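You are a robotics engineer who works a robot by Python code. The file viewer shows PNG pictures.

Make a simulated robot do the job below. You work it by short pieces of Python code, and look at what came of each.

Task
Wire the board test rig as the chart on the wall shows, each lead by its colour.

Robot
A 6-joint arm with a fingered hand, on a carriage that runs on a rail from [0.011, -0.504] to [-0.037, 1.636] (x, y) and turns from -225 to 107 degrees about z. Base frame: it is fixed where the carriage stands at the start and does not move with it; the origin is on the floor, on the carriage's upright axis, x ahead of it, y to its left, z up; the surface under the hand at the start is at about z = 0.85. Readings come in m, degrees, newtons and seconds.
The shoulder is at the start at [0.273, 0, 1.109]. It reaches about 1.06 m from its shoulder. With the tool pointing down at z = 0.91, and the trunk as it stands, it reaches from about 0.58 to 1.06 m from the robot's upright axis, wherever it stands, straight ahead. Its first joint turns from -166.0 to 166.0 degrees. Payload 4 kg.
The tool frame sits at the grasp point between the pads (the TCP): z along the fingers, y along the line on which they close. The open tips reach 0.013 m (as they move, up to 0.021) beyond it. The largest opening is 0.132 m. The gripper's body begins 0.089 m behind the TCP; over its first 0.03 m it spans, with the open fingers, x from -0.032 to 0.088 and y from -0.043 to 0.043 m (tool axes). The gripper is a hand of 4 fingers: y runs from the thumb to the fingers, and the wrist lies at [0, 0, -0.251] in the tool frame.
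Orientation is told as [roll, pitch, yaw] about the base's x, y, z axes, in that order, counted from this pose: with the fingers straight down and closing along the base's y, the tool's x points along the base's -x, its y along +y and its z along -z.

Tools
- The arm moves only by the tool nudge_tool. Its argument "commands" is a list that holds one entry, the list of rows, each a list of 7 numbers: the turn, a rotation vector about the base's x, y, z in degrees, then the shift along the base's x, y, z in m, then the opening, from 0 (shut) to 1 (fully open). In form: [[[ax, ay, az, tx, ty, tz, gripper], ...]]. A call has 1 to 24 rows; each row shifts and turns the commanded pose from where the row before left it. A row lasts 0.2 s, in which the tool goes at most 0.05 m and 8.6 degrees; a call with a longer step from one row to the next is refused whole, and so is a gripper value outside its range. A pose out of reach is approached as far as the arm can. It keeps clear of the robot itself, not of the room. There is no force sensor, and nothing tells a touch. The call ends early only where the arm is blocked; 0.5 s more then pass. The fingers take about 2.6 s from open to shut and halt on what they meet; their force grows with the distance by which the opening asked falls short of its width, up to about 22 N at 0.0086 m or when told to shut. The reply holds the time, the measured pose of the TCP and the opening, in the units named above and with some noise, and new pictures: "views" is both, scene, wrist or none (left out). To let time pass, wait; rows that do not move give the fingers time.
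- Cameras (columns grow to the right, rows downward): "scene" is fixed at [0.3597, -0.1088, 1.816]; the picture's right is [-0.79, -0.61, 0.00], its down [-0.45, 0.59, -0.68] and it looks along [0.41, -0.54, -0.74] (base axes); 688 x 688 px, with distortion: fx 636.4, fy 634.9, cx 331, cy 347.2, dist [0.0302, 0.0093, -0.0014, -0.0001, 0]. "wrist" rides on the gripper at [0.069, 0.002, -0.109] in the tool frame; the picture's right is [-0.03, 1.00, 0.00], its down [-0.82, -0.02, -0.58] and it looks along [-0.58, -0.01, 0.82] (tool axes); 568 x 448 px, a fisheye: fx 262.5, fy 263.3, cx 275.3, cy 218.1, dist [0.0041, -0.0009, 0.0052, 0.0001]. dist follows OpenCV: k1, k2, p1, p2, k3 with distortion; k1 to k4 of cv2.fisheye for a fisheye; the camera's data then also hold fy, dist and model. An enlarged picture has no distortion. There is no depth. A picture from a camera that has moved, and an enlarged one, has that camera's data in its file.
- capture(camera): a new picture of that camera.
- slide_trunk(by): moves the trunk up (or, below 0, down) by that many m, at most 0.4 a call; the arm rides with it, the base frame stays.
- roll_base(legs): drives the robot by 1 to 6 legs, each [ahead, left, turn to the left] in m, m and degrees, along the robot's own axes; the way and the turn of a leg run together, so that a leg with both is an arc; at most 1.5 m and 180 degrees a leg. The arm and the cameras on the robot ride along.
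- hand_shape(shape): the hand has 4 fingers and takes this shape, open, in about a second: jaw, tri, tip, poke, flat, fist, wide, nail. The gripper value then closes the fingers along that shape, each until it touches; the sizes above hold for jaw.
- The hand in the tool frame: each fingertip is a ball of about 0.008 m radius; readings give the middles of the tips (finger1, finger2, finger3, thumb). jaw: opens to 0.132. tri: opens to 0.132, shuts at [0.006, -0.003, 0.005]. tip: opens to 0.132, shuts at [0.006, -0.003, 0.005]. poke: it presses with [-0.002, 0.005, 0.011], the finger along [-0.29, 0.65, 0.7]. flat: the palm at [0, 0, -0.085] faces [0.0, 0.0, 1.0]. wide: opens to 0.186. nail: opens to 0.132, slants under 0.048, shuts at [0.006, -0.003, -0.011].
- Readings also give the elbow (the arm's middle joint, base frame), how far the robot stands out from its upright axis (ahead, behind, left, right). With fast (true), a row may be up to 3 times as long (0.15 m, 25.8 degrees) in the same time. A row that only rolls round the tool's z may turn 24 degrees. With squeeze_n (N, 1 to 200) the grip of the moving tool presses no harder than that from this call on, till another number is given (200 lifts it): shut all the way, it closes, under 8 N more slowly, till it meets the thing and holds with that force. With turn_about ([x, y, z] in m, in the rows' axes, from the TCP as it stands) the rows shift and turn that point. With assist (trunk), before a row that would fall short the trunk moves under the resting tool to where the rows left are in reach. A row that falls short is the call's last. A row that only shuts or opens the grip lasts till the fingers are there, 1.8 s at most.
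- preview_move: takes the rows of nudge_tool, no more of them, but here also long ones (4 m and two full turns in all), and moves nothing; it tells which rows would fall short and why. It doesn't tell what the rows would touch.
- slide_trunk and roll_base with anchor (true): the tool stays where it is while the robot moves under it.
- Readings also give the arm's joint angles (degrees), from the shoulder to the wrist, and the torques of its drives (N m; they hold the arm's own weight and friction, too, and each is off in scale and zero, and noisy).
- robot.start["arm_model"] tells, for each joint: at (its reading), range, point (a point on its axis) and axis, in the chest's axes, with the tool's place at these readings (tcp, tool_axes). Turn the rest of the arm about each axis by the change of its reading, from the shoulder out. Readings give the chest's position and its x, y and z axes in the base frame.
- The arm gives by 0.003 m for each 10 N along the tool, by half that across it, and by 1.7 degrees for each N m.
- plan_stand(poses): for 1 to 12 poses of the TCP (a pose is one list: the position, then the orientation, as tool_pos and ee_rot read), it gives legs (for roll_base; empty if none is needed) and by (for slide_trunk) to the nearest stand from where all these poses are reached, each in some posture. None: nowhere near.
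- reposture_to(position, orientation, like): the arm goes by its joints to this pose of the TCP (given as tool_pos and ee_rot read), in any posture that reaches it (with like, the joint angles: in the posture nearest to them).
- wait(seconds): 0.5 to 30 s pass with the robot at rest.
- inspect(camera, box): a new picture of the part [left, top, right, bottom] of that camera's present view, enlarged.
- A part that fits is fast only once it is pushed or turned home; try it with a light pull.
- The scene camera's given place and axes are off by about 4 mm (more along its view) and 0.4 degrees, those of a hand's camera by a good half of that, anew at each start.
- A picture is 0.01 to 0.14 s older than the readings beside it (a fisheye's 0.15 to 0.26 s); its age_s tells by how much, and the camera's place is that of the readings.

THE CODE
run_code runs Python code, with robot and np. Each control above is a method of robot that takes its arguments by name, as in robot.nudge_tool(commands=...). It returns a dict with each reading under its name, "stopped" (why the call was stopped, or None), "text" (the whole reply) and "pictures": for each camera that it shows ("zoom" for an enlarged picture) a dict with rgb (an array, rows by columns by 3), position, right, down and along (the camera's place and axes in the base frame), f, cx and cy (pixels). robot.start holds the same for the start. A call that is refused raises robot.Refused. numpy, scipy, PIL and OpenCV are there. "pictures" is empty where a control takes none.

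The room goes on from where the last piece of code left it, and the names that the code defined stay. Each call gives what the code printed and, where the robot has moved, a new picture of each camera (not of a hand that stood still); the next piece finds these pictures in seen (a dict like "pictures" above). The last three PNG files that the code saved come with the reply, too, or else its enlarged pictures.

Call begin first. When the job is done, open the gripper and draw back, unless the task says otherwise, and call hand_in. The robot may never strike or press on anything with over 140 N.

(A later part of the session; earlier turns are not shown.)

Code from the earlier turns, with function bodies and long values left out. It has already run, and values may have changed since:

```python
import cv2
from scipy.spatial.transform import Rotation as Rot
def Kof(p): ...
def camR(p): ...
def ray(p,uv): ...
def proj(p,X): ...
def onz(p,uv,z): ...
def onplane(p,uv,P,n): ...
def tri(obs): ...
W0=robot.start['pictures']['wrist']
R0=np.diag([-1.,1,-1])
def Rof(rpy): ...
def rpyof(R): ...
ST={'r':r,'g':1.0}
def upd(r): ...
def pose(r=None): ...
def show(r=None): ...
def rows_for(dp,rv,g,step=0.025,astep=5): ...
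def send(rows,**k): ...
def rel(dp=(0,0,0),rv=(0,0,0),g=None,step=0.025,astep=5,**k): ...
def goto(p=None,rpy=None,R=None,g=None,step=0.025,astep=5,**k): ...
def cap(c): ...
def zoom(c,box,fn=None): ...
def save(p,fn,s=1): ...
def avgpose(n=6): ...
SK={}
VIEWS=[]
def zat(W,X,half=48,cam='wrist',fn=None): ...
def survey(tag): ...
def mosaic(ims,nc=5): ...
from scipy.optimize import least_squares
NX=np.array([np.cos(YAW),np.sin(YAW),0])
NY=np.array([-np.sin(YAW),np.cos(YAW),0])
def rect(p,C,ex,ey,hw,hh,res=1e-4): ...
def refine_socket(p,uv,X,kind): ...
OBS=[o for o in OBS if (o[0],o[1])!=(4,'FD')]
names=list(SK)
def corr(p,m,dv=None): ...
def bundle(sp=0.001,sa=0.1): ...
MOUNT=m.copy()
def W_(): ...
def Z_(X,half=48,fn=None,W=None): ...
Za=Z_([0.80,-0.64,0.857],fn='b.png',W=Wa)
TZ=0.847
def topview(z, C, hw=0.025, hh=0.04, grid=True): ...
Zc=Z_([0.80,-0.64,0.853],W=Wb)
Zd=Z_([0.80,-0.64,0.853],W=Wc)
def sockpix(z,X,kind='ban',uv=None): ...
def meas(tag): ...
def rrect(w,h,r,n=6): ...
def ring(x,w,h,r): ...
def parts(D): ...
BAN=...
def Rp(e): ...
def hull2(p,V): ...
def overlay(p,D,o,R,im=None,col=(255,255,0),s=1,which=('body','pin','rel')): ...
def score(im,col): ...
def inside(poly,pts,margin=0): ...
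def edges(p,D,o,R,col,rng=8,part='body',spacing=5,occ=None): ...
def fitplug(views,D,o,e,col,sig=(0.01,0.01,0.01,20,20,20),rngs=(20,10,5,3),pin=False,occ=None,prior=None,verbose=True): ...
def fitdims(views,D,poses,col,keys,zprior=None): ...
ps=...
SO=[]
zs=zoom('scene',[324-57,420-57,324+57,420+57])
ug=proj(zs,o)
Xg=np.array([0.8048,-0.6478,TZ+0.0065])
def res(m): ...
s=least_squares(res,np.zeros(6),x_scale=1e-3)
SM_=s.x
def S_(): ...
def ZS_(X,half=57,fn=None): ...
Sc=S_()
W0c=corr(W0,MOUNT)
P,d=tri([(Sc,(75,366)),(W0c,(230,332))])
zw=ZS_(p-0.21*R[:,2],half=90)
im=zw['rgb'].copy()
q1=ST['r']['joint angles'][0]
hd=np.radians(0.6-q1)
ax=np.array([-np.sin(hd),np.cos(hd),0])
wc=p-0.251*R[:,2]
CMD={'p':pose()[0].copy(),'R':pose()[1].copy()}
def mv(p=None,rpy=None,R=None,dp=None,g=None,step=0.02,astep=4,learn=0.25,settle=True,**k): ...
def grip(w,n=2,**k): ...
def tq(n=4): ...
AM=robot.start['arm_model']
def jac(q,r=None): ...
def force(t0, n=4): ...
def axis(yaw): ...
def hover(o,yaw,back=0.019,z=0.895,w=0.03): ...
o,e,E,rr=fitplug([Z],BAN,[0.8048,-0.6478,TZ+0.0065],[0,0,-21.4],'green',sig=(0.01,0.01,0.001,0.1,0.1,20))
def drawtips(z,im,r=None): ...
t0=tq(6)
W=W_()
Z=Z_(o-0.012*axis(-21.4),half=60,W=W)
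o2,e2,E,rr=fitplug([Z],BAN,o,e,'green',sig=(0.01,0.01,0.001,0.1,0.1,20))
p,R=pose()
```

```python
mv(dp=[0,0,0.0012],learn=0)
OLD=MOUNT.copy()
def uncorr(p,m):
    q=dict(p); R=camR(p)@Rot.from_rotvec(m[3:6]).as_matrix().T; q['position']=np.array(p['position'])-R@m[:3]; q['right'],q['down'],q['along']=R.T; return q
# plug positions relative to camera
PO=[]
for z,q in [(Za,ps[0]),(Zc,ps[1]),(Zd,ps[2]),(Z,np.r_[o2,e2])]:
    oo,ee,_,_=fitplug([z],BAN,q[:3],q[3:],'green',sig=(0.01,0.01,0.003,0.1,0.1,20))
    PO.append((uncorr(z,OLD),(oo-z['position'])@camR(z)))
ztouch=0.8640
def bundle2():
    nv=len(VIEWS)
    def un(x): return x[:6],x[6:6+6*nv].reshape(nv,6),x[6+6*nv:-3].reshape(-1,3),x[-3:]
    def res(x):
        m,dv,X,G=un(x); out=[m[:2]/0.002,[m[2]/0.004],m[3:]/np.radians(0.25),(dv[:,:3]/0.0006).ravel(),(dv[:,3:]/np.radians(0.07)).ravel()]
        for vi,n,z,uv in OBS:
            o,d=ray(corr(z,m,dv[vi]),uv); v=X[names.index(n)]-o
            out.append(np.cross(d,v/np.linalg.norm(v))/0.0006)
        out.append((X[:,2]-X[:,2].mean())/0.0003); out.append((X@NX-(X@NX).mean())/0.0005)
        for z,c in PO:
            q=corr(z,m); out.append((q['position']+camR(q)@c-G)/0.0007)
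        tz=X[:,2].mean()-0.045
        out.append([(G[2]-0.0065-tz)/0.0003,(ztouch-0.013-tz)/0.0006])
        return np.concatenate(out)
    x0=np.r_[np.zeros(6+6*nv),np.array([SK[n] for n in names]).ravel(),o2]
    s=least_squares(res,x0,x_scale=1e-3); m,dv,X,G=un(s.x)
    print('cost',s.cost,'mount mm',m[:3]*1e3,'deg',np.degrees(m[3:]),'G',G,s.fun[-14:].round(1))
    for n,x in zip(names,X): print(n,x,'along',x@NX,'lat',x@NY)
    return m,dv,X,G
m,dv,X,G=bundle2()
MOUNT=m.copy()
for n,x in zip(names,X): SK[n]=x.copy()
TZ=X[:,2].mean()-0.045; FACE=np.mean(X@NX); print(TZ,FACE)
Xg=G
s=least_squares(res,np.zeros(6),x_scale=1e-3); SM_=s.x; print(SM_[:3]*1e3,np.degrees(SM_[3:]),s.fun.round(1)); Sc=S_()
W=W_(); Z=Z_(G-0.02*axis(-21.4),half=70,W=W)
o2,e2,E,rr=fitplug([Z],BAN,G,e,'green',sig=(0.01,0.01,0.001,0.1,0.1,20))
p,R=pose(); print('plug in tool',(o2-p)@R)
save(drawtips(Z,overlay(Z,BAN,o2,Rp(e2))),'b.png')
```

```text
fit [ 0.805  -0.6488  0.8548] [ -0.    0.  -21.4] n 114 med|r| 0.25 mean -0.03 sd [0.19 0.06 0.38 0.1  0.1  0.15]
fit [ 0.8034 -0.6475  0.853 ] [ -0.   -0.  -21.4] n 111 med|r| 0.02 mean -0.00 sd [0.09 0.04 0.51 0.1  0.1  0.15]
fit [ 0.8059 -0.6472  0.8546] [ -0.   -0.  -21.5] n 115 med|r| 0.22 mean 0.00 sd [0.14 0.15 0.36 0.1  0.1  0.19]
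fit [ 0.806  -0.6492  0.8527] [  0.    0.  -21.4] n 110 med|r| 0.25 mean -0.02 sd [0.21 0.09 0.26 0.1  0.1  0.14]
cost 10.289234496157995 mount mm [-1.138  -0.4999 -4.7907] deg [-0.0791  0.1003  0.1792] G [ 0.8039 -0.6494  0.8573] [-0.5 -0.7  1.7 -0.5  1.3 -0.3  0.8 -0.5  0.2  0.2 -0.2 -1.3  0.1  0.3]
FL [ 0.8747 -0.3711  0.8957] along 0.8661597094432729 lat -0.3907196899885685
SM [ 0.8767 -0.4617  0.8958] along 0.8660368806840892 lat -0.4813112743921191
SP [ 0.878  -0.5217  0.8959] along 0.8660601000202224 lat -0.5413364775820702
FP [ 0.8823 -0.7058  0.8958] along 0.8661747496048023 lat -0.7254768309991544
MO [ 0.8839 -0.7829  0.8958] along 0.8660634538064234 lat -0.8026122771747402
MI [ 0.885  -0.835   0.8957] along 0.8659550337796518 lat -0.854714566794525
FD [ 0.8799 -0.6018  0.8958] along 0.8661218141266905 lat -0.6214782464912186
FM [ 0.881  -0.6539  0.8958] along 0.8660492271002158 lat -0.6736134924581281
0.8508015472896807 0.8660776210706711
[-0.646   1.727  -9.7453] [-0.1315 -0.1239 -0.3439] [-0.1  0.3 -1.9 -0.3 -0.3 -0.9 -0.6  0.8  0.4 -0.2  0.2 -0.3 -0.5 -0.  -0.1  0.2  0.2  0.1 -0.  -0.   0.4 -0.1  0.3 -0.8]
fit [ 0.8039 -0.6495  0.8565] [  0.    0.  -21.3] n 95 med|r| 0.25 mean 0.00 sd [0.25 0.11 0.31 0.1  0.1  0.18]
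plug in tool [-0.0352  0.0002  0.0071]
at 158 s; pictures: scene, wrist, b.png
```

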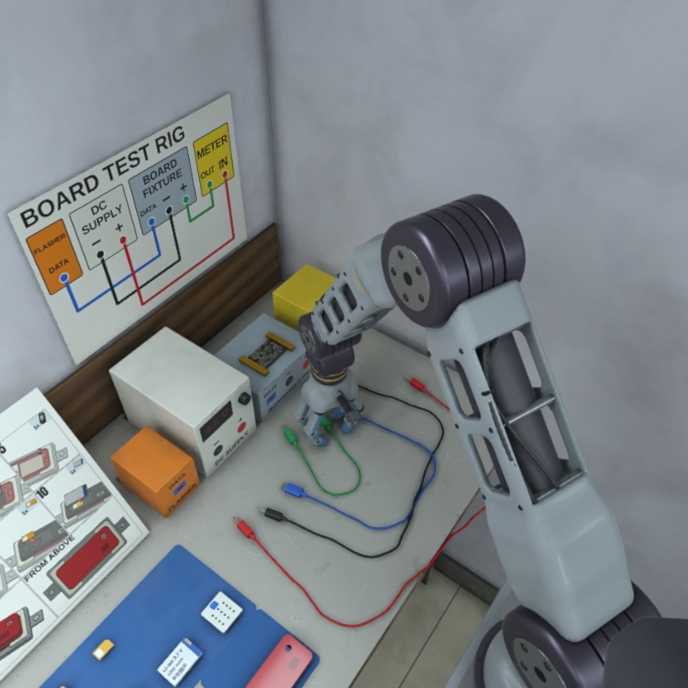

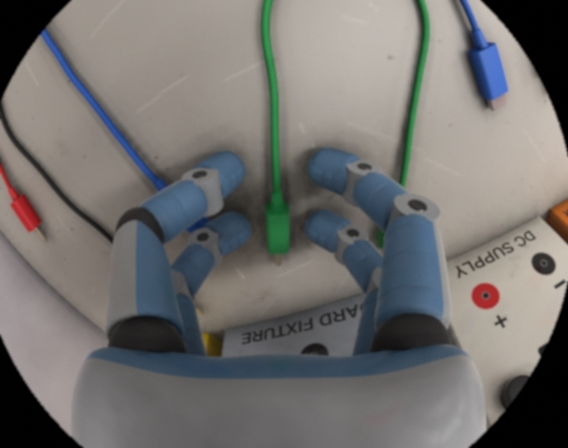

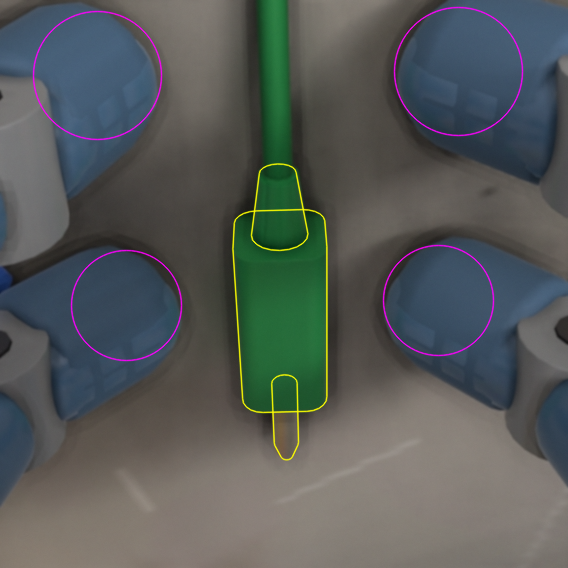

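```python
def intool(o,e):
    p,R=pose(); return (o-p)@R, Rot.from_matrix((R@R0.T).T@Rp(e)).as_euler('xyz',degrees=True)
def fromtool(ot,et,pr=None):
    p,R=pr or pose(); return p+R@ot, Rot.from_matrix(R@R0.T@Rp(et)).as_euler('xyz',degrees=True)
HOLD={}
def inhand(D,col,half=60,sig=(0.002,0.002,0.002,10,10,10),pin=False,ahead=-0.012,rngs=(15,8,5,3),draw=True):
    o,e=fromtool(HOLD['o'],HOLD['e']); W=W_(); Z=Z_(o+Rp(e)[:,0]*ahead,half=half,W=W)
    o,e,E,rr=fitplug([Z],D,o,e,col,sig=sig,pin=pin,rngs=rngs,verbose=False)
    HOLD['o'],HOLD['e']=intool(o,e); print('in hand',(HOLD['o']*1e3).round(1),HOLD['e'].round(1),'world',o,e.round(1),'n',len(rr),'res %.2f'%np.median(abs(rr)))
    im=overlay(Z,D,o,Rp(e)) if draw else Z['rgb'].copy()
    return o,e,Z,im
HOLD['o'],HOLD['e']=intool(o2,e2)
t0=tq()
r=grip(0.0,squeeze_n=200); print(r['grip_width'],r['fingertips'],force(t0))
o,e,Z,im1=inhand(BAN,'green')
mv(dp=[0,0,0.02],step=0.008); r=ST['r']; print(r['grip_width'],r['fingertips'])
o,e,Z,im2=inhand(BAN,'green')
zs=ZS_(o); 
save(np.hstack([im1,im2]),'a.png'); save(overlay(zs,BAN,o,Rp(e)),'b.png')
```

```text
0.0012 [[0.0174, 0.0097, 0.0056], [-0.0187, 0.015, 0.005], [-0.0177, -0.0132, 0.0053], [0.0186, -0.0062, 0.0057]] [-0.4818 -0.841   0.7284]
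in hand [-35.5   1.6   4.4] [-1.6 -3.1 -2.3] world [ 0.8046 -0.6486  0.8597] [ -1.8  -3.1 -23.9] n 35 res 0.34
0.0 [[0.0182, 0.0057, 0.0062], [-0.0182, 0.0123, 0.0041], [-0.0179, -0.0096, 0.0041], [0.0182, -0.0007, 0.0059]]
in hand [-36.    1.    4.9] [ 0.1 -8.4 -0.5] world [ 0.8042 -0.65    0.8792] [ -0.   -8.2 -22.1] n 84 res 0.24
at 164 s; pictures: scene, wrist, a.png, b.png
```

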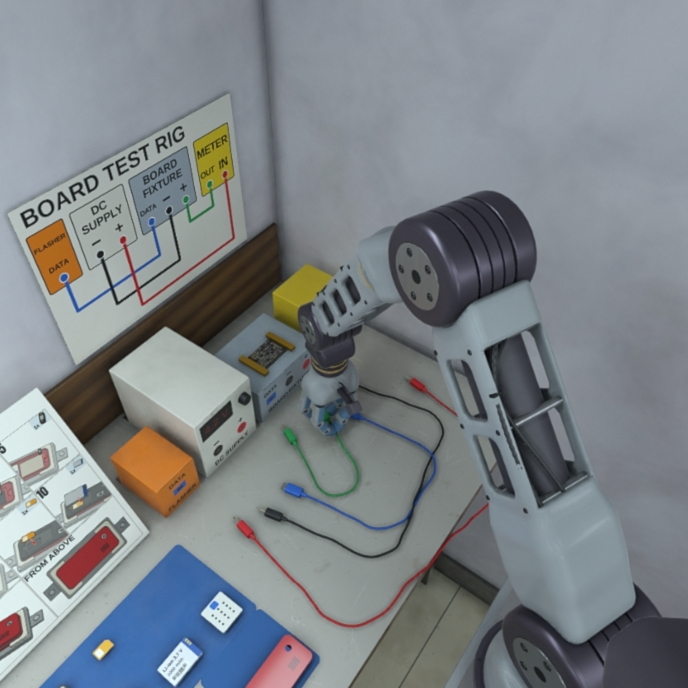

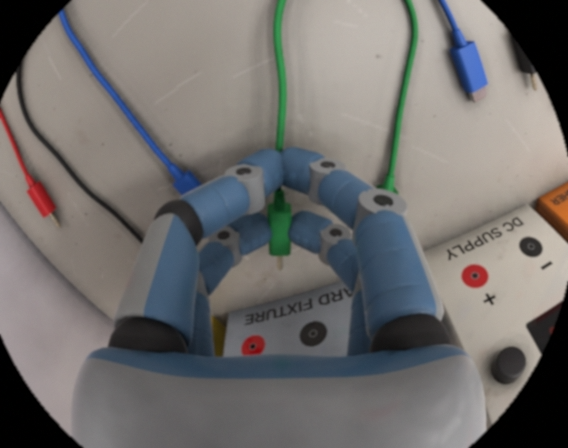

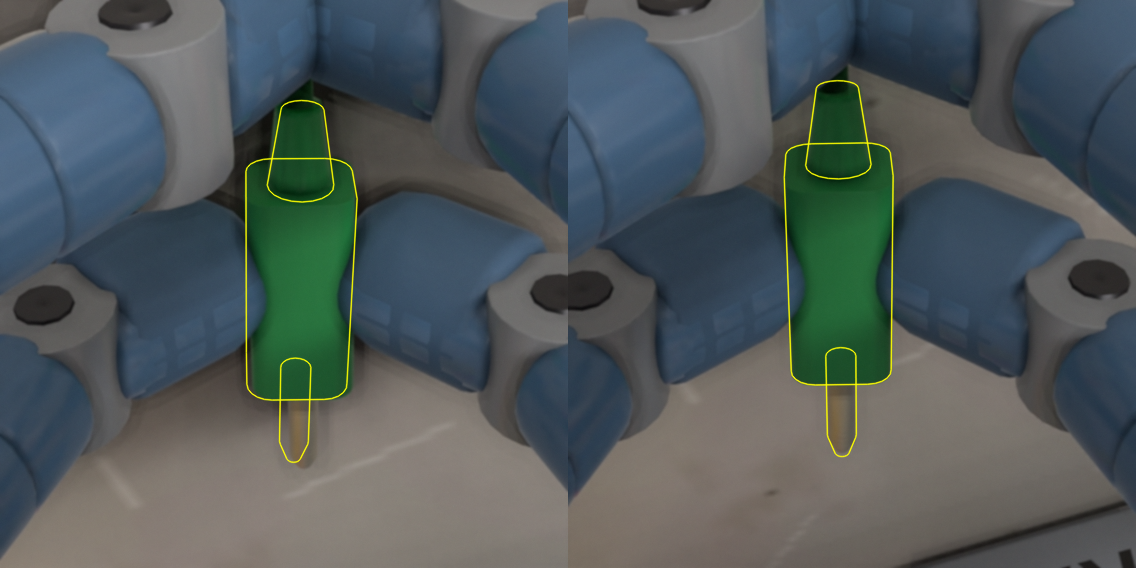

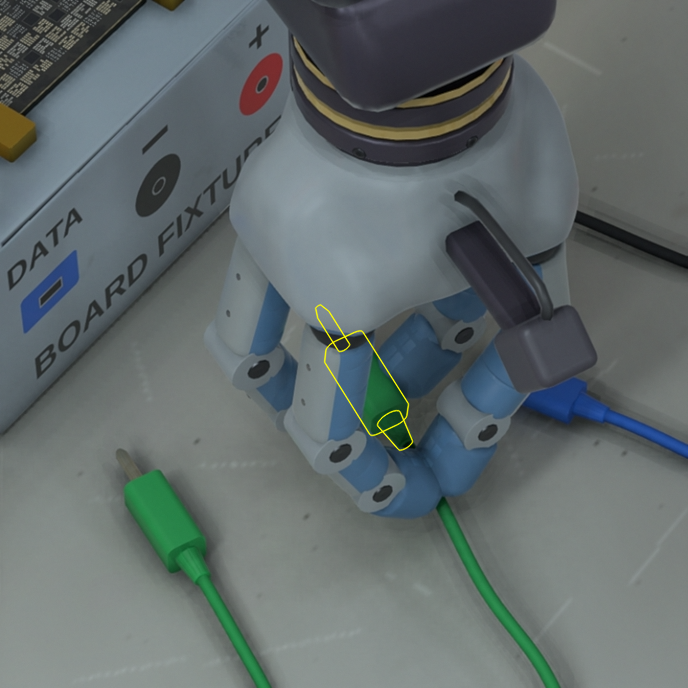

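```python
ZT=TZ+0.0135
mv(dp=[0,0,0.035],step=0.012)
mv([0.775,-0.80,0.92],[0,0,-8],step=0.015)
mv([0.775,-0.818,0.88],[0,0,-5],step=0.012)
mv([0.775,-0.818,ZT+0.003],step=0.006); show()
o,e,Z,im1=inhand(BAN,'green')
r=grip(0.028); print(r['fingertips'])
HOLD['e']=np.array([0,0,HOLD['e'][2]]); HOLD['o'][2]=0.009
o,e,Z,im2=inhand(BAN,'green',rngs=(25,15,8,5,3))
save(np.hstack([im1,im2]),'a.png')
```

```text
t 171.5 p [0.7749, -0.8179, 0.8653] rpy [0.1, -0.1, -5.0] w 0.0 q [38.0, 46.7, 0.0, 91.5, 0.2, 41.7, -122.5]
in hand [-33.8   1.    2.8] [ 0.2 -6.6 -0.5] world [ 0.8086 -0.8198  0.8626] [ 0.3 -6.7 -5.5] n 83 res 0.42
[[0.0182, 0.0215, 0.0044], [-0.0177, 0.0224, 0.0061], [-0.0177, -0.0218, 0.0048], [0.0182, -0.0218, 0.0043]]
in hand [-30.8  -4.2   5.9] [ -2.7  -2.8 -23.4] world [ 0.8051 -0.8248  0.8594] [ -2.6  -2.9 -28.4] n 104 res 0.20
at 173 s; pictures: scene, wrist, a.png
```

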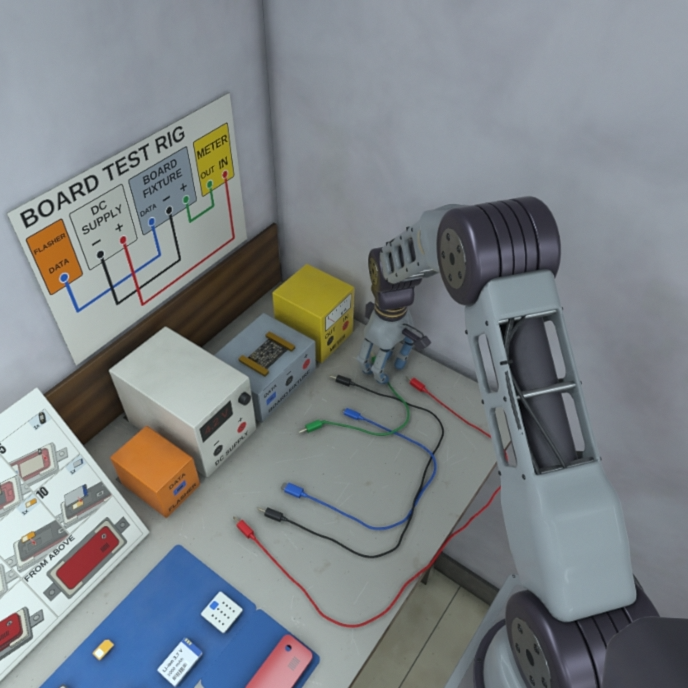

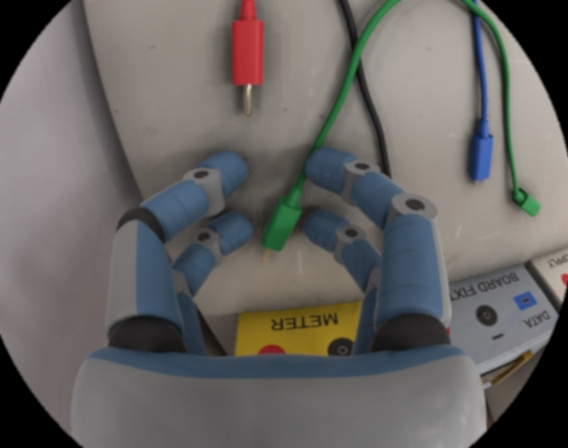

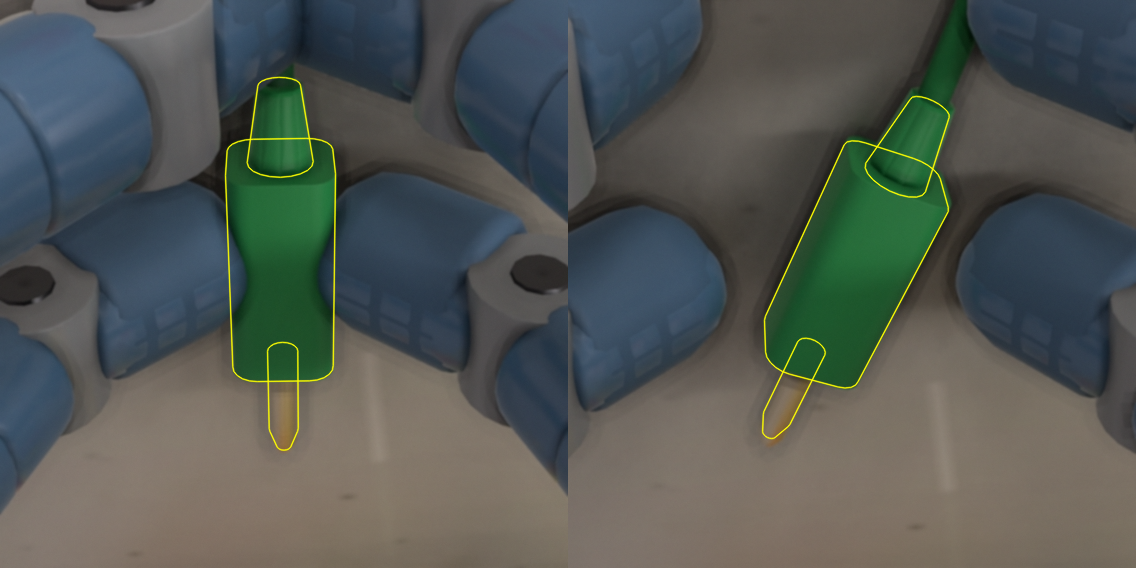

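```python
def tmap(p,fn=None,x0=0.47,x1=0.92,y0=-0.92,y1=-0.28,res=0.0005,z=None):
    C=np.array([(x0+x1)/2,(y0+y1)/2,TZ+0.004 if z is None else z]); im=rect(p,C,[0,-1,0],[-1,0,0],(y1-y0)/2,(x1-x0)/2,res).copy(); h,w=im.shape[:2]
    ov=im.copy()
    for x in np.arange(0.5,0.95,0.05):
        k=int(round(h//2-(x-C[0])/res)); cv2.line(ov,(0,k),(w,k),(255,255,0),1); cv2.putText(im,'%.2f'%x,(2,k-3),0,0.45,(255,255,0),1)
    for y in np.arange(-0.9,-0.2,0.05):
        k=int(round(w//2-(y-C[1])/res)); cv2.line(ov,(k,0),(k,h),(255,255,0),1); cv2.putText(im,'%.2f'%y,(k-20,h-5),0,0.45,(255,255,0),1)
    im=cv2.addWeighted(im,0.75,ov,0.25,0)
    if fn: save(im,fn)
    return im
def overview(fn='map.png',move=True):
    if move:
        if CMD['p'][2]<0.95: mv([min(CMD['p'][0],0.79),CMD['p'][1],0.96],step=0.02,settle=False)
        mv([0.68,-0.76,1.12],[0,0,0],step=0.035,astep=6)
    z=corr(zoom('scene',[170,300,540,670]),SM_); return tmap(z,fn)
overview();
```

```text
at 177 s; pictures: scene, wrist, map.png
```

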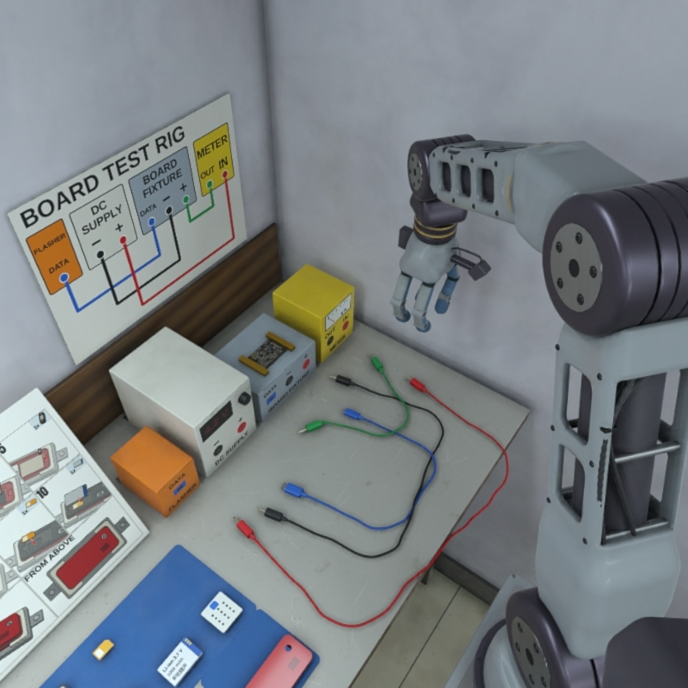

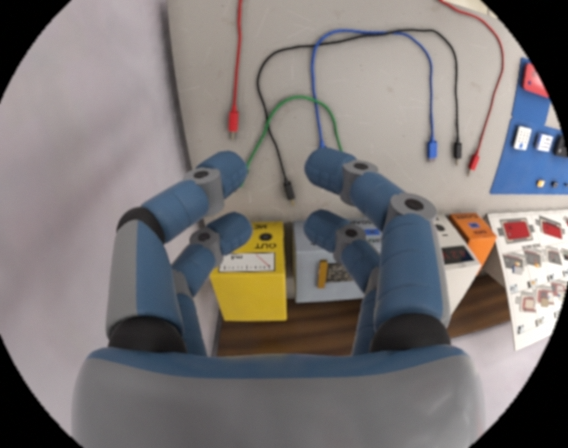

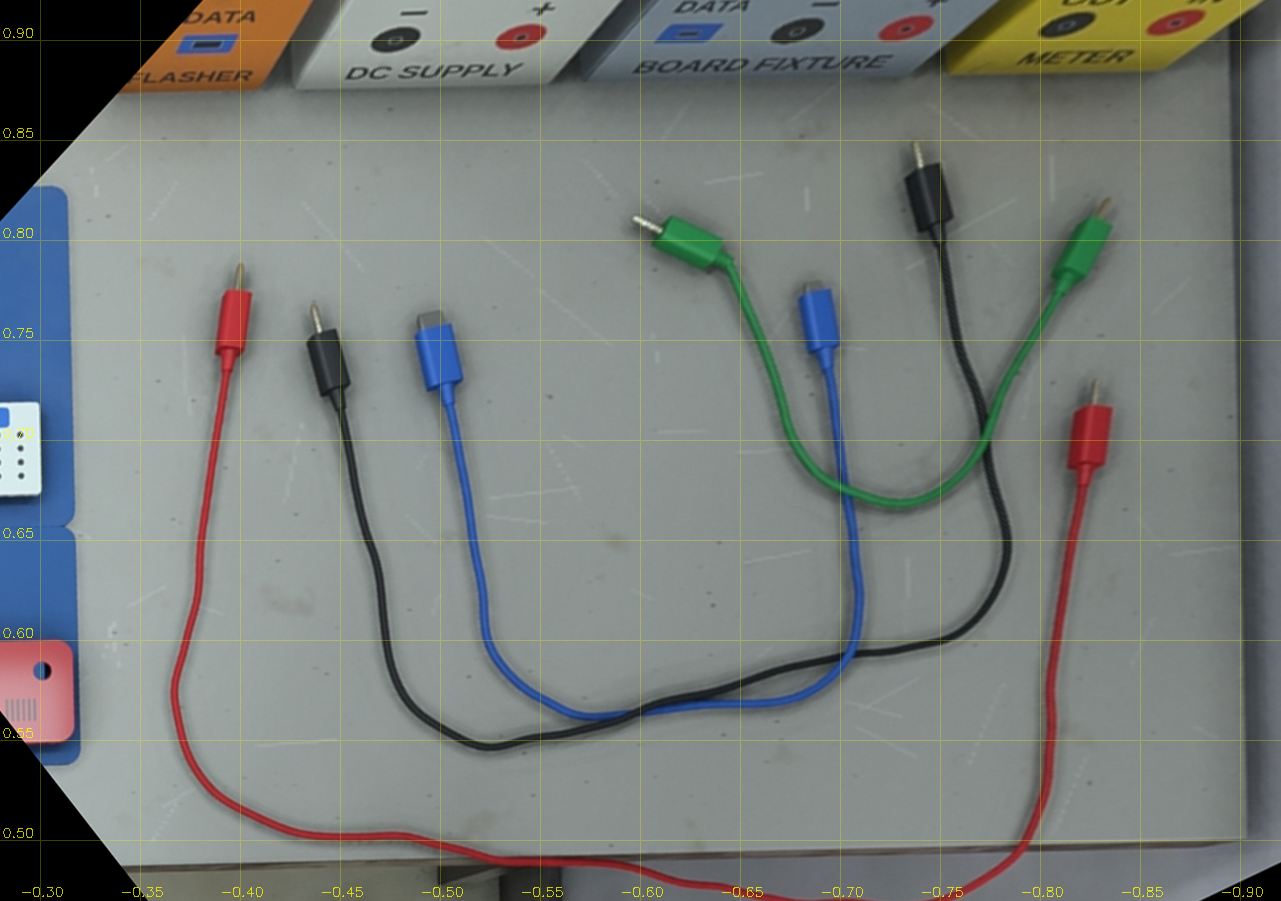

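```python
def look(D,col,o,yaw,half=60,rngs=(40,25,12,6,3),sig=None):
    o=np.array([o[0],o[1],TZ+D['h']/2]); W=W_(); Z=Z_(o-0.012*axis(yaw),half=half,W=W)
    o,e,E,rr=fitplug([Z],D,o,[0,0,yaw],col,sig=sig or (0.01,0.01,0.0007,3,1,20),rngs=rngs)
    return o,e,Z,overlay(Z,D,o,Rp(e))
mv([0.78,-0.64,0.98],[0,0,50],g=0.03/0.132,step=0.03,astep=7)
hover([0.805,-0.610,0],55,back=0.016,z=0.90); show()
o,e,Z,im=look(BAN,'green',[0.805,-0.610],68); save(im,'a.png')
```

```text
t 181.2 p [0.7857, -0.6384, 0.9017] rpy [-0.1, -0.1, 55.1] w 0.0299 q [21.7, 35.7, 0.0, 107.5, 0.0, 36.6, -166.0]
fit [ 0.8033 -0.6086  0.8572] [-0.5  0.  65. ] n 96 med|r| 0.15 mean 0.03 sd [0.17 0.26 0.42 0.73 0.96 0.22]
at 181 s; pictures: scene, wrist, a.png
```

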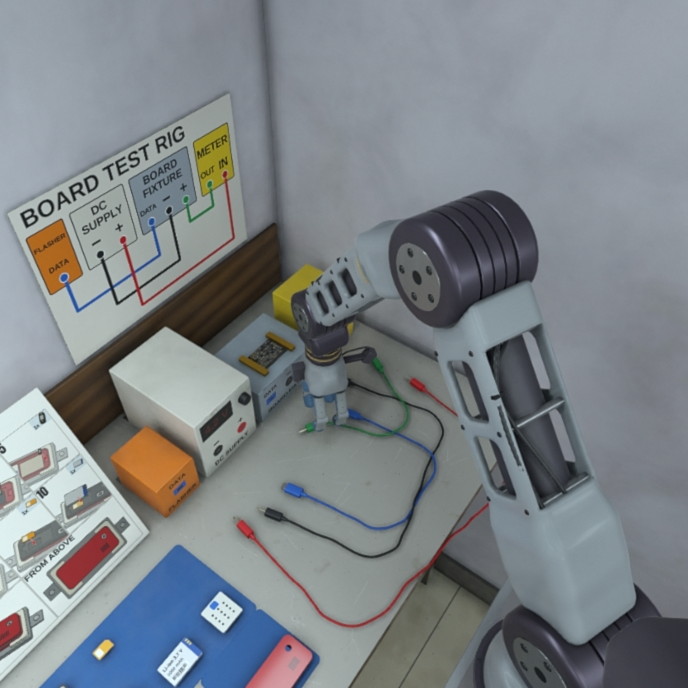

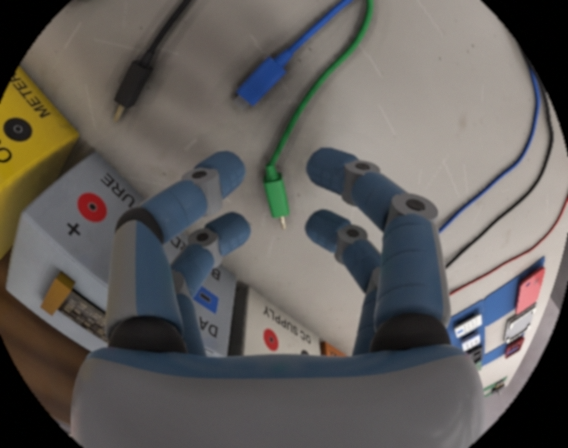

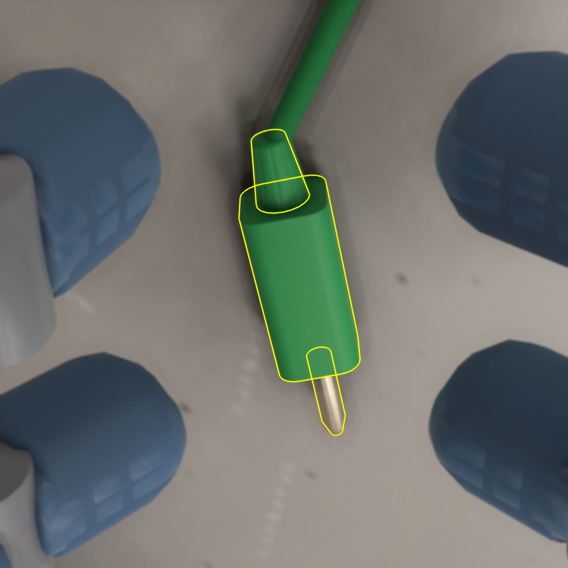

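```python
def touchdown(z0=None,lim=-1.2):
    mv([CMD['p'][0],CMD['p'][1],TZ+0.0165 if z0 is None else z0],step=0.01); t0=tq(4)
    for i in range(7):
        mv(dp=[0,0,-0.0008],learn=0,settle=False); F=force(t0,3)
        if F[2]<lim: break
    print('touch at',CMD['p'][2].round(4),ST['r']['tool_pos'],F.round(1)); return t0
pc=o-0.017*axis(e[2]); p=pc-0.018*axis(57); p[2]=0.885
mv(p,[0,0,57]); t0=touchdown()
o,e,Z,im0=look(BAN,'green',o,e[2],rngs=(20,10,5,3)); HOLD['o'],HOLD['e']=intool(o,e); print(HOLD)
r=grip(0.0055,3); print(r['grip_width'],r['fingertips'])
o,e,Z,im1=inhand(BAN,'green',rngs=(30,15,8,5,3))
mv(dp=[0,0,0.038],step=0.008); r=ST['r']; print(r['grip_width'],r['fingertips'])
o,e,Z,im2=inhand(BAN,'green'); Zh=Z; oh,eh=o,e
zs=ZS_(o)
save(np.hstack([im0,im1,im2]),'a.png'); save(overlay(zs,BAN,o,Rp(e)),'b.png')
```

```text
touch at 0.8641 [0.7861, -0.6392, 0.8647] [ 0.1 -0.9 -2. ]
fit [ 0.8052 -0.6088  0.8567] [-3.1  0.1 64.9] n 110 med|r| 0.33 mean 0.18 sd [0.2  0.34 0.39 0.7  0.9  0.21]
{'o': array([-0.0358,  0.0005,  0.0081]), 'e': array([-3.0407,  0.2141,  7.9196])}
0.0061 [[0.0173, 0.0077, 0.0038], [-0.0174, 0.0131, 0.0055], [-0.0182, -0.0113, 0.0053], [0.0191, -0.0068, 0.0048]]
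in hand [-36.9  -0.    6.1] [-0.1 -0.6  3.4] world [ 0.8062 -0.609   0.8575] [-0.3 -0.7 60.4] n 90 res 0.25
0.0057 [[0.0185, 0.0107, 0.0052], [-0.0181, 0.0115, 0.0065], [-0.0177, -0.0122, 0.006], [0.0185, -0.0116, 0.0054]]
in hand [-35.6  -1.1   8.3] [ 0.7 -4.1  2.5] world [ 0.8062 -0.6077  0.8931] [ 0.5 -4.1 59.5] n 94 res 0.12
at 195 s; pictures: scene, wrist, a.png, b.png
```

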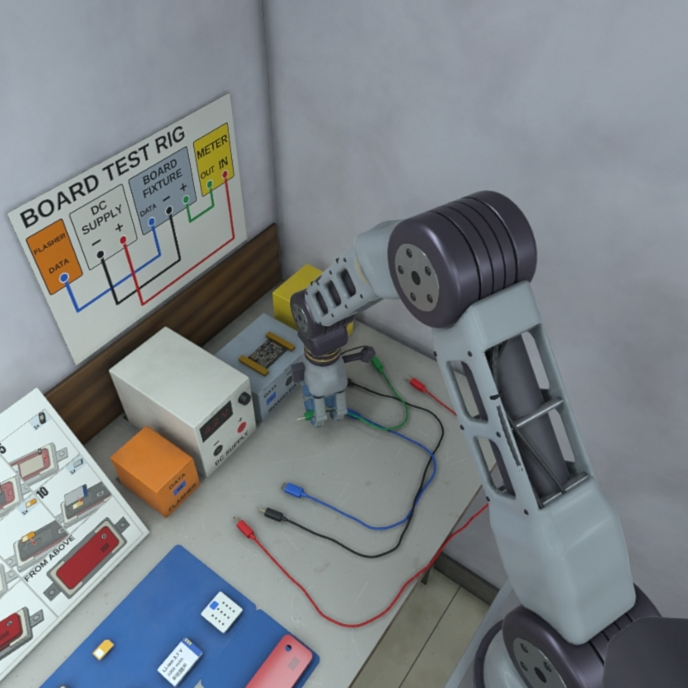

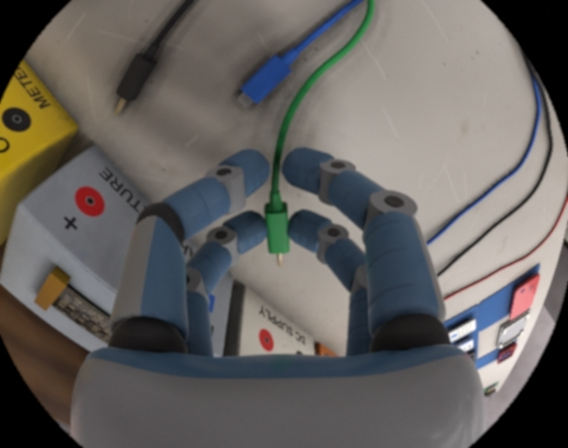

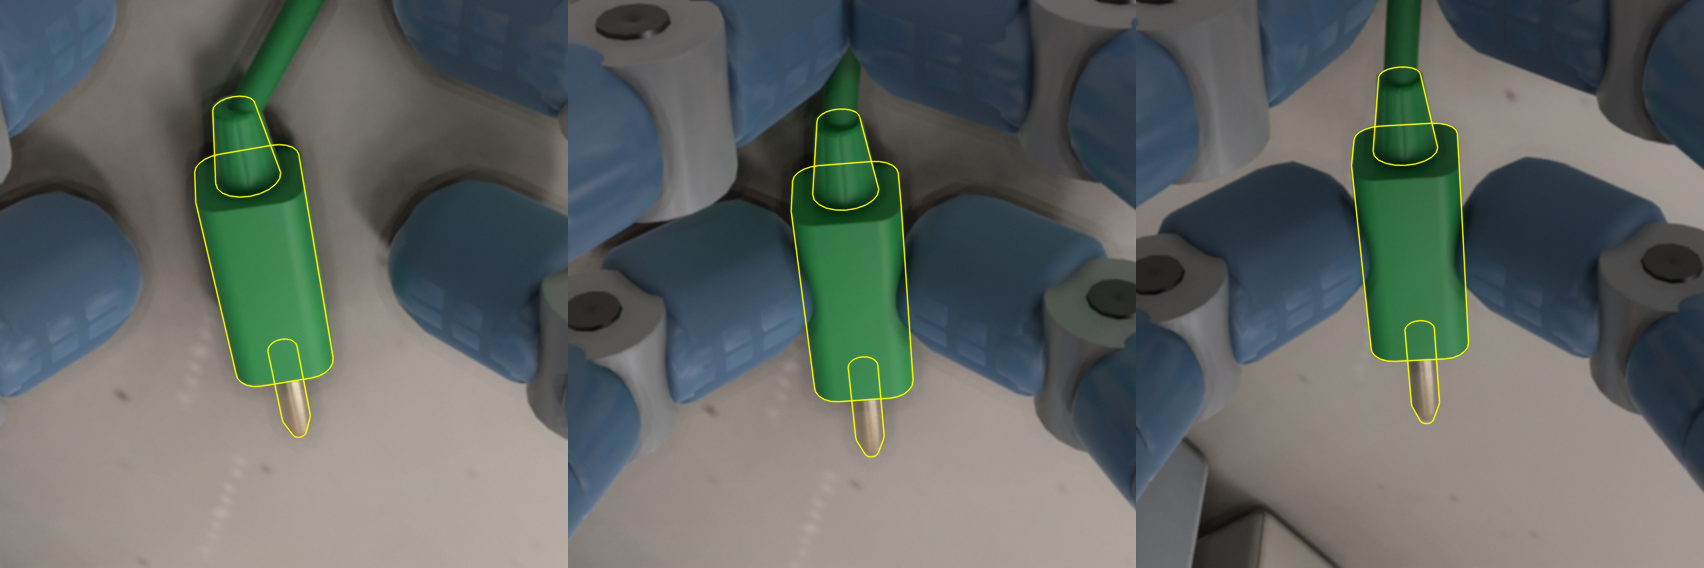

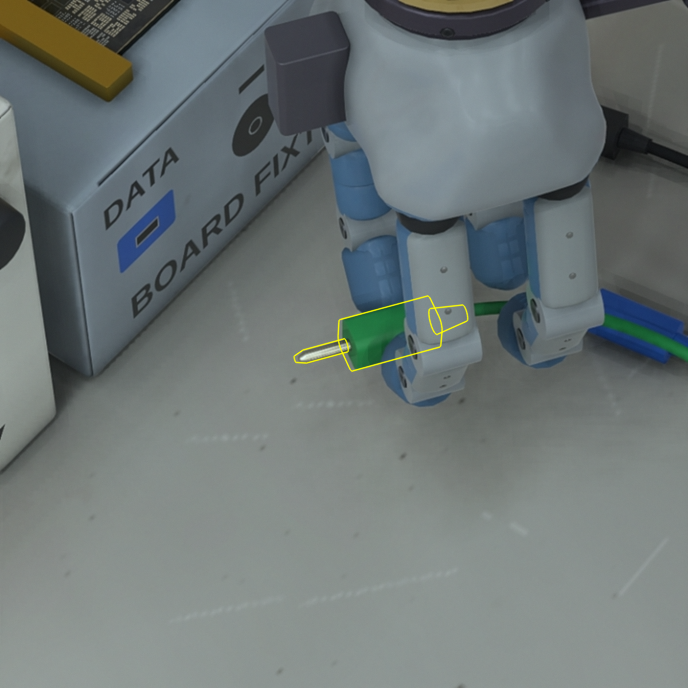

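```python
ims=[]
for i in range(3):
    upd(robot.wait(seconds=3)); o,e,Z,im=inhand(BAN,'green',pin=True); ims.append(im)
mv([0.722,-0.585,0.895],[0,0,45],step=0.012); o,e,Z,im=inhand(BAN,'green',pin=True); ims.append(im)
zs=ZS_(o); save(overlay(zs,BAN,o,Rp(e)),'b.png')
save(mosaic(ims[1:],3),'a.png')
```

```text
in hand [-35.5  -0.9   8.2] [-0.4 -2.9  2.1] world [ 0.806  -0.6076  0.8932] [-0.6 -2.9 59.2] n 109 res 0.23
in hand [-35.5  -1.2   8. ] [-0.3 -2.9  2. ] world [ 0.8062 -0.6078  0.8934] [-0.5 -2.9 59. ] n 106 res 0.17
in hand [-35.6  -1.2   8. ] [-0.4 -2.9  1.9] world [ 0.8063 -0.6078  0.8934] [-0.6 -2.9 58.9] n 105 res 0.22
in hand [-35.7  -0.5   7.4] [ 0.  -3.2  2. ] world [ 0.75   -0.5597  0.8883] [-0.1 -3.3 47. ] n 110 res 0.21
at 206 s; pictures: scene, wrist, b.png, a.png
```

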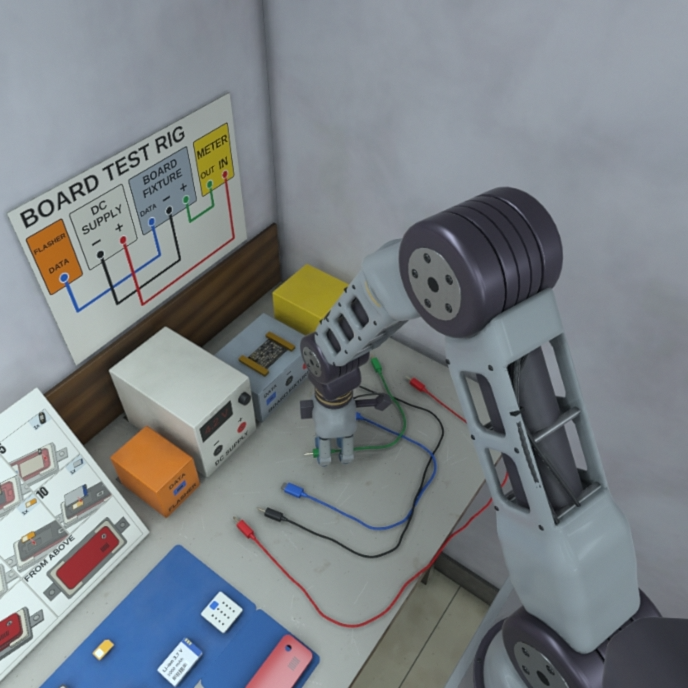

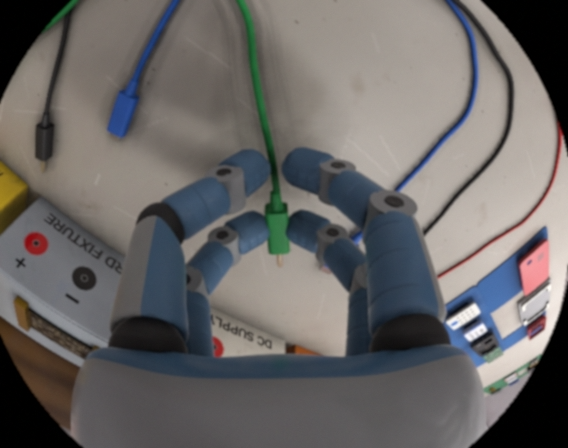

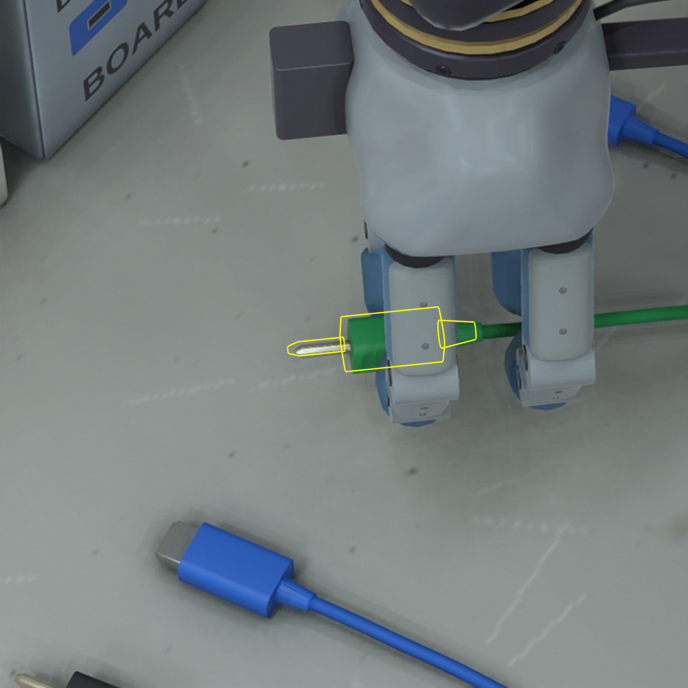

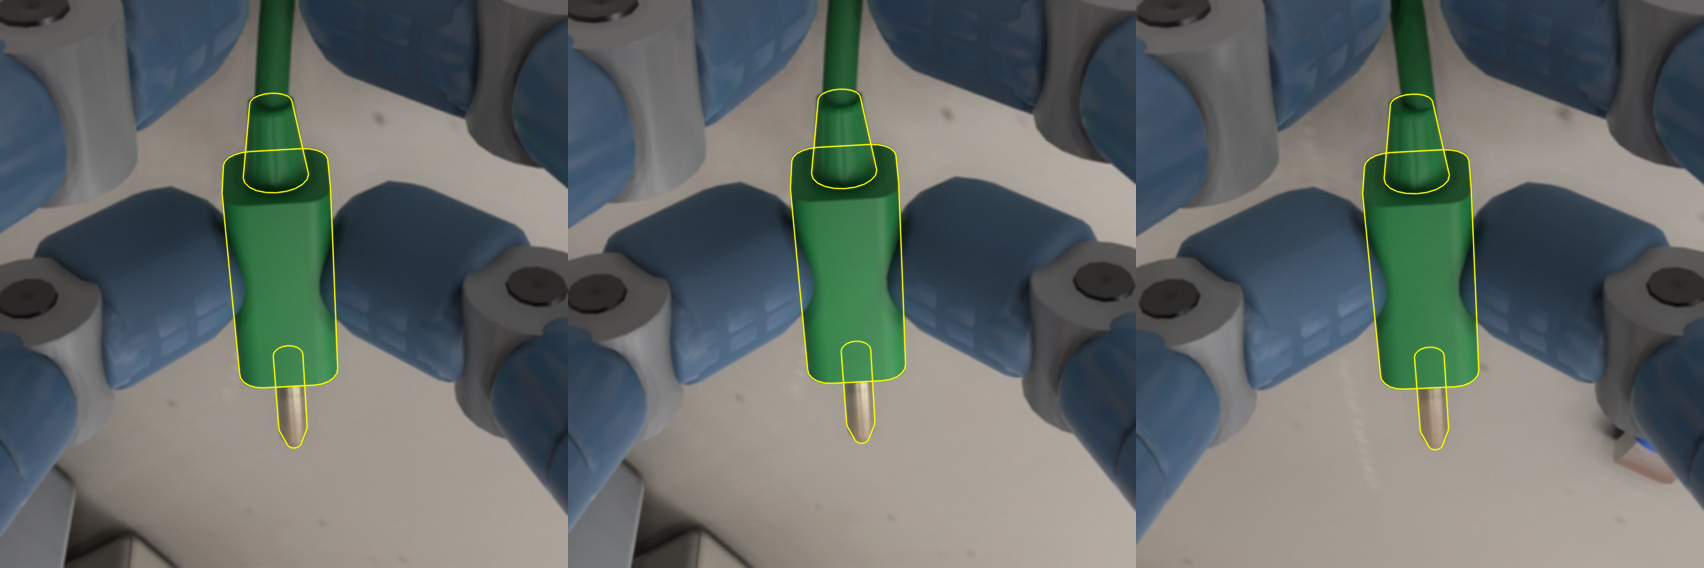

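```python
mv([0.718,-0.580,0.88],[0,0,38],step=0.01); mv([0.718,-0.580,TZ+0.0155],step=0.006)
grip(0.026); mv(dp=[0,0,0.04],step=0.012)
hover([0.775,-0.688,0],8,back=0.014,z=0.895,w=0.03); show()
W=W_(); Zu1=Z_([0.765,-0.689,TZ+0.0035],half=48,W=W)
save(np.hstack([topview(Zu1,[0.765,-0.689,TZ+0.0035],0.02,0.0284)[:568],Zu1['rgb']]),'a.png')
```

```text
t 215.7 p [0.7431, -0.695, 0.8936] rpy [0.1, 0.2, 7.9] w 0.0293 q [29.1, 35.3, 0.0, 110.2, 0.1, 34.7, -126.3]
at 216 s; pictures: scene, wrist, a.png
```

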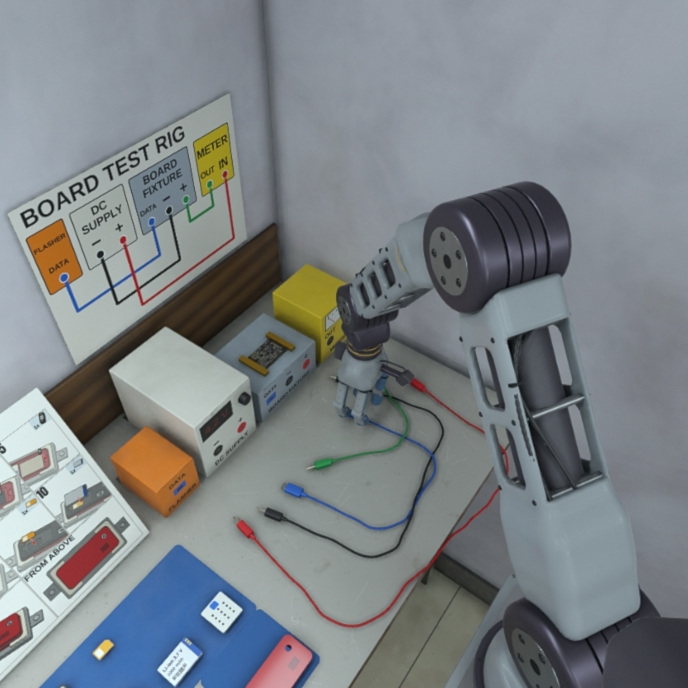

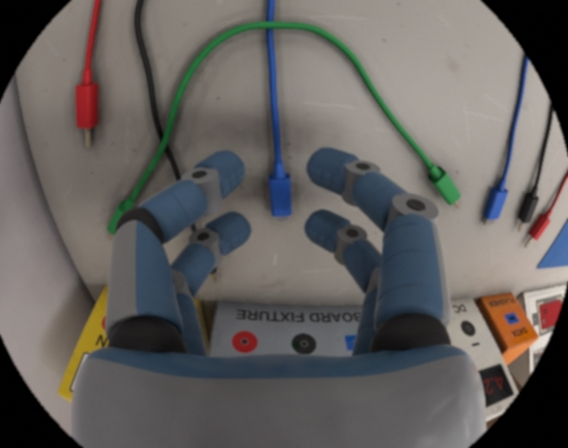

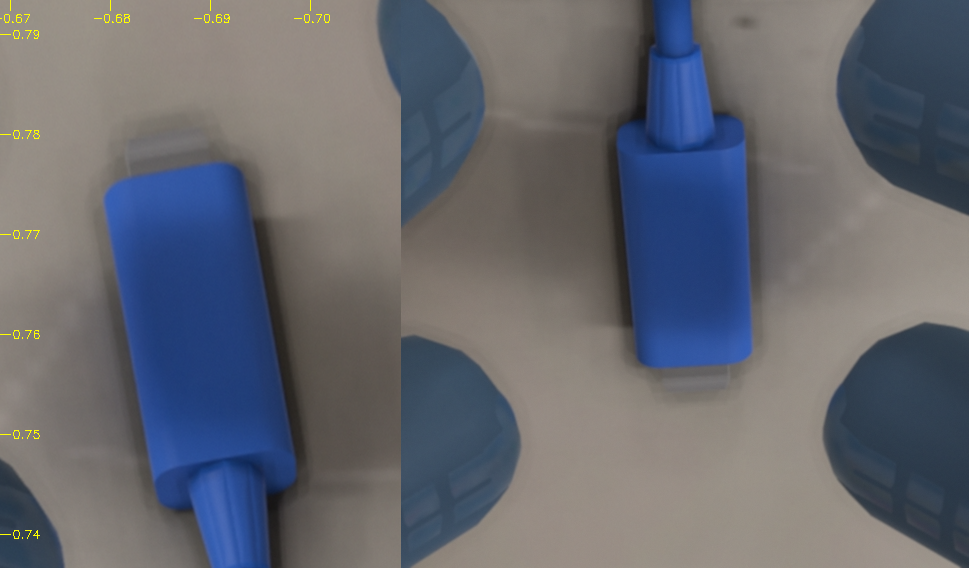

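```python
Cu=np.array([0.763,-0.689,TZ+0.004])
mv([0.745,-0.72,0.93],[28,0,8],g=0.5); Zu2=Z_(Cu)
mv([0.76,-0.69,0.92],[0,28,8]); Zu3=Z_(Cu)
mv([0.70,-0.69,0.915],[0,-15,8]); Zu4=Z_(Cu)
mv([0.743,-0.693,0.91],[0,0,8],g=0.03/0.132)
USC=dict(w=0.014,h=0.009,r=0.0023,L=0.028,pw=0.0084,ph=0.0026,pr=0.0008,pl=0.0065,tl=0.0015,ti=0.0007,ra=0.0036,rb=0.0025,rl=0.010)
V=[Zu1,Zu2,Zu3,Zu4]; qs=[]
for z in V:
    o,e,E,rr=fitplug([z],USC,[0.7745,-0.6865,TZ+0.0045],[0,0,9],'blue',sig=(0.01,0.01,0.001,0.1,0.1,20),rngs=(30,20,10,6)); qs.append(np.r_[o,e])
USC,qs=fitdims(V,USC,qs,'blue',['w','h','r','L'])
save(mosaic([overlay(z,USC,q[:3],Rp(q[3:])) for z,q in zip(V,qs)],2),'a.png')
save(mosaic([z['rgb'] for z in V],2),'b.png')
```

```text
fit [ 0.7724 -0.6867  0.8556] [-0.   0.  10.2] n 128 med|r| 0.24 mean -0.23 sd [0.16 0.05 0.25 0.1  0.1  0.12]
fit [ 0.7739 -0.6853  0.8525] [-0.  -0.   9.8] n 108 med|r| 0.80 mean 0.72 sd [0.19 0.22 0.39 0.1  0.1  0.23]
fit [ 0.7726 -0.6864  0.8559] [-0.   0.  10.1] n 116 med|r| 0.13 mean -0.01 sd [0.05 0.04 0.37 0.1  0.1  0.15]
fit [ 0.7744 -0.6864  0.8546] [-0.  -0.  10.4] n 95 med|r| 0.26 mean 0.00 sd [0.42 0.07 0.38 0.1  0.1  0.18]
{'w': np.float64(14.09), 'h': np.float64(9.17), 'r': np.float64(3.16), 'L': np.float64(27.99)} [[ 0.7722 -0.6867  0.8559  0.      0.     10.1458]
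 [ 0.7732 -0.686   0.854   0.      0.     10.1588]
 [ 0.7726 -0.6864  0.8559  0.      0.     10.0926]
 [ 0.7737 -0.6866  0.8553  0.      0.     10.277 ]] 0.037259780793490904
at 226 s; pictures: scene, wrist, a.png, b.png
```

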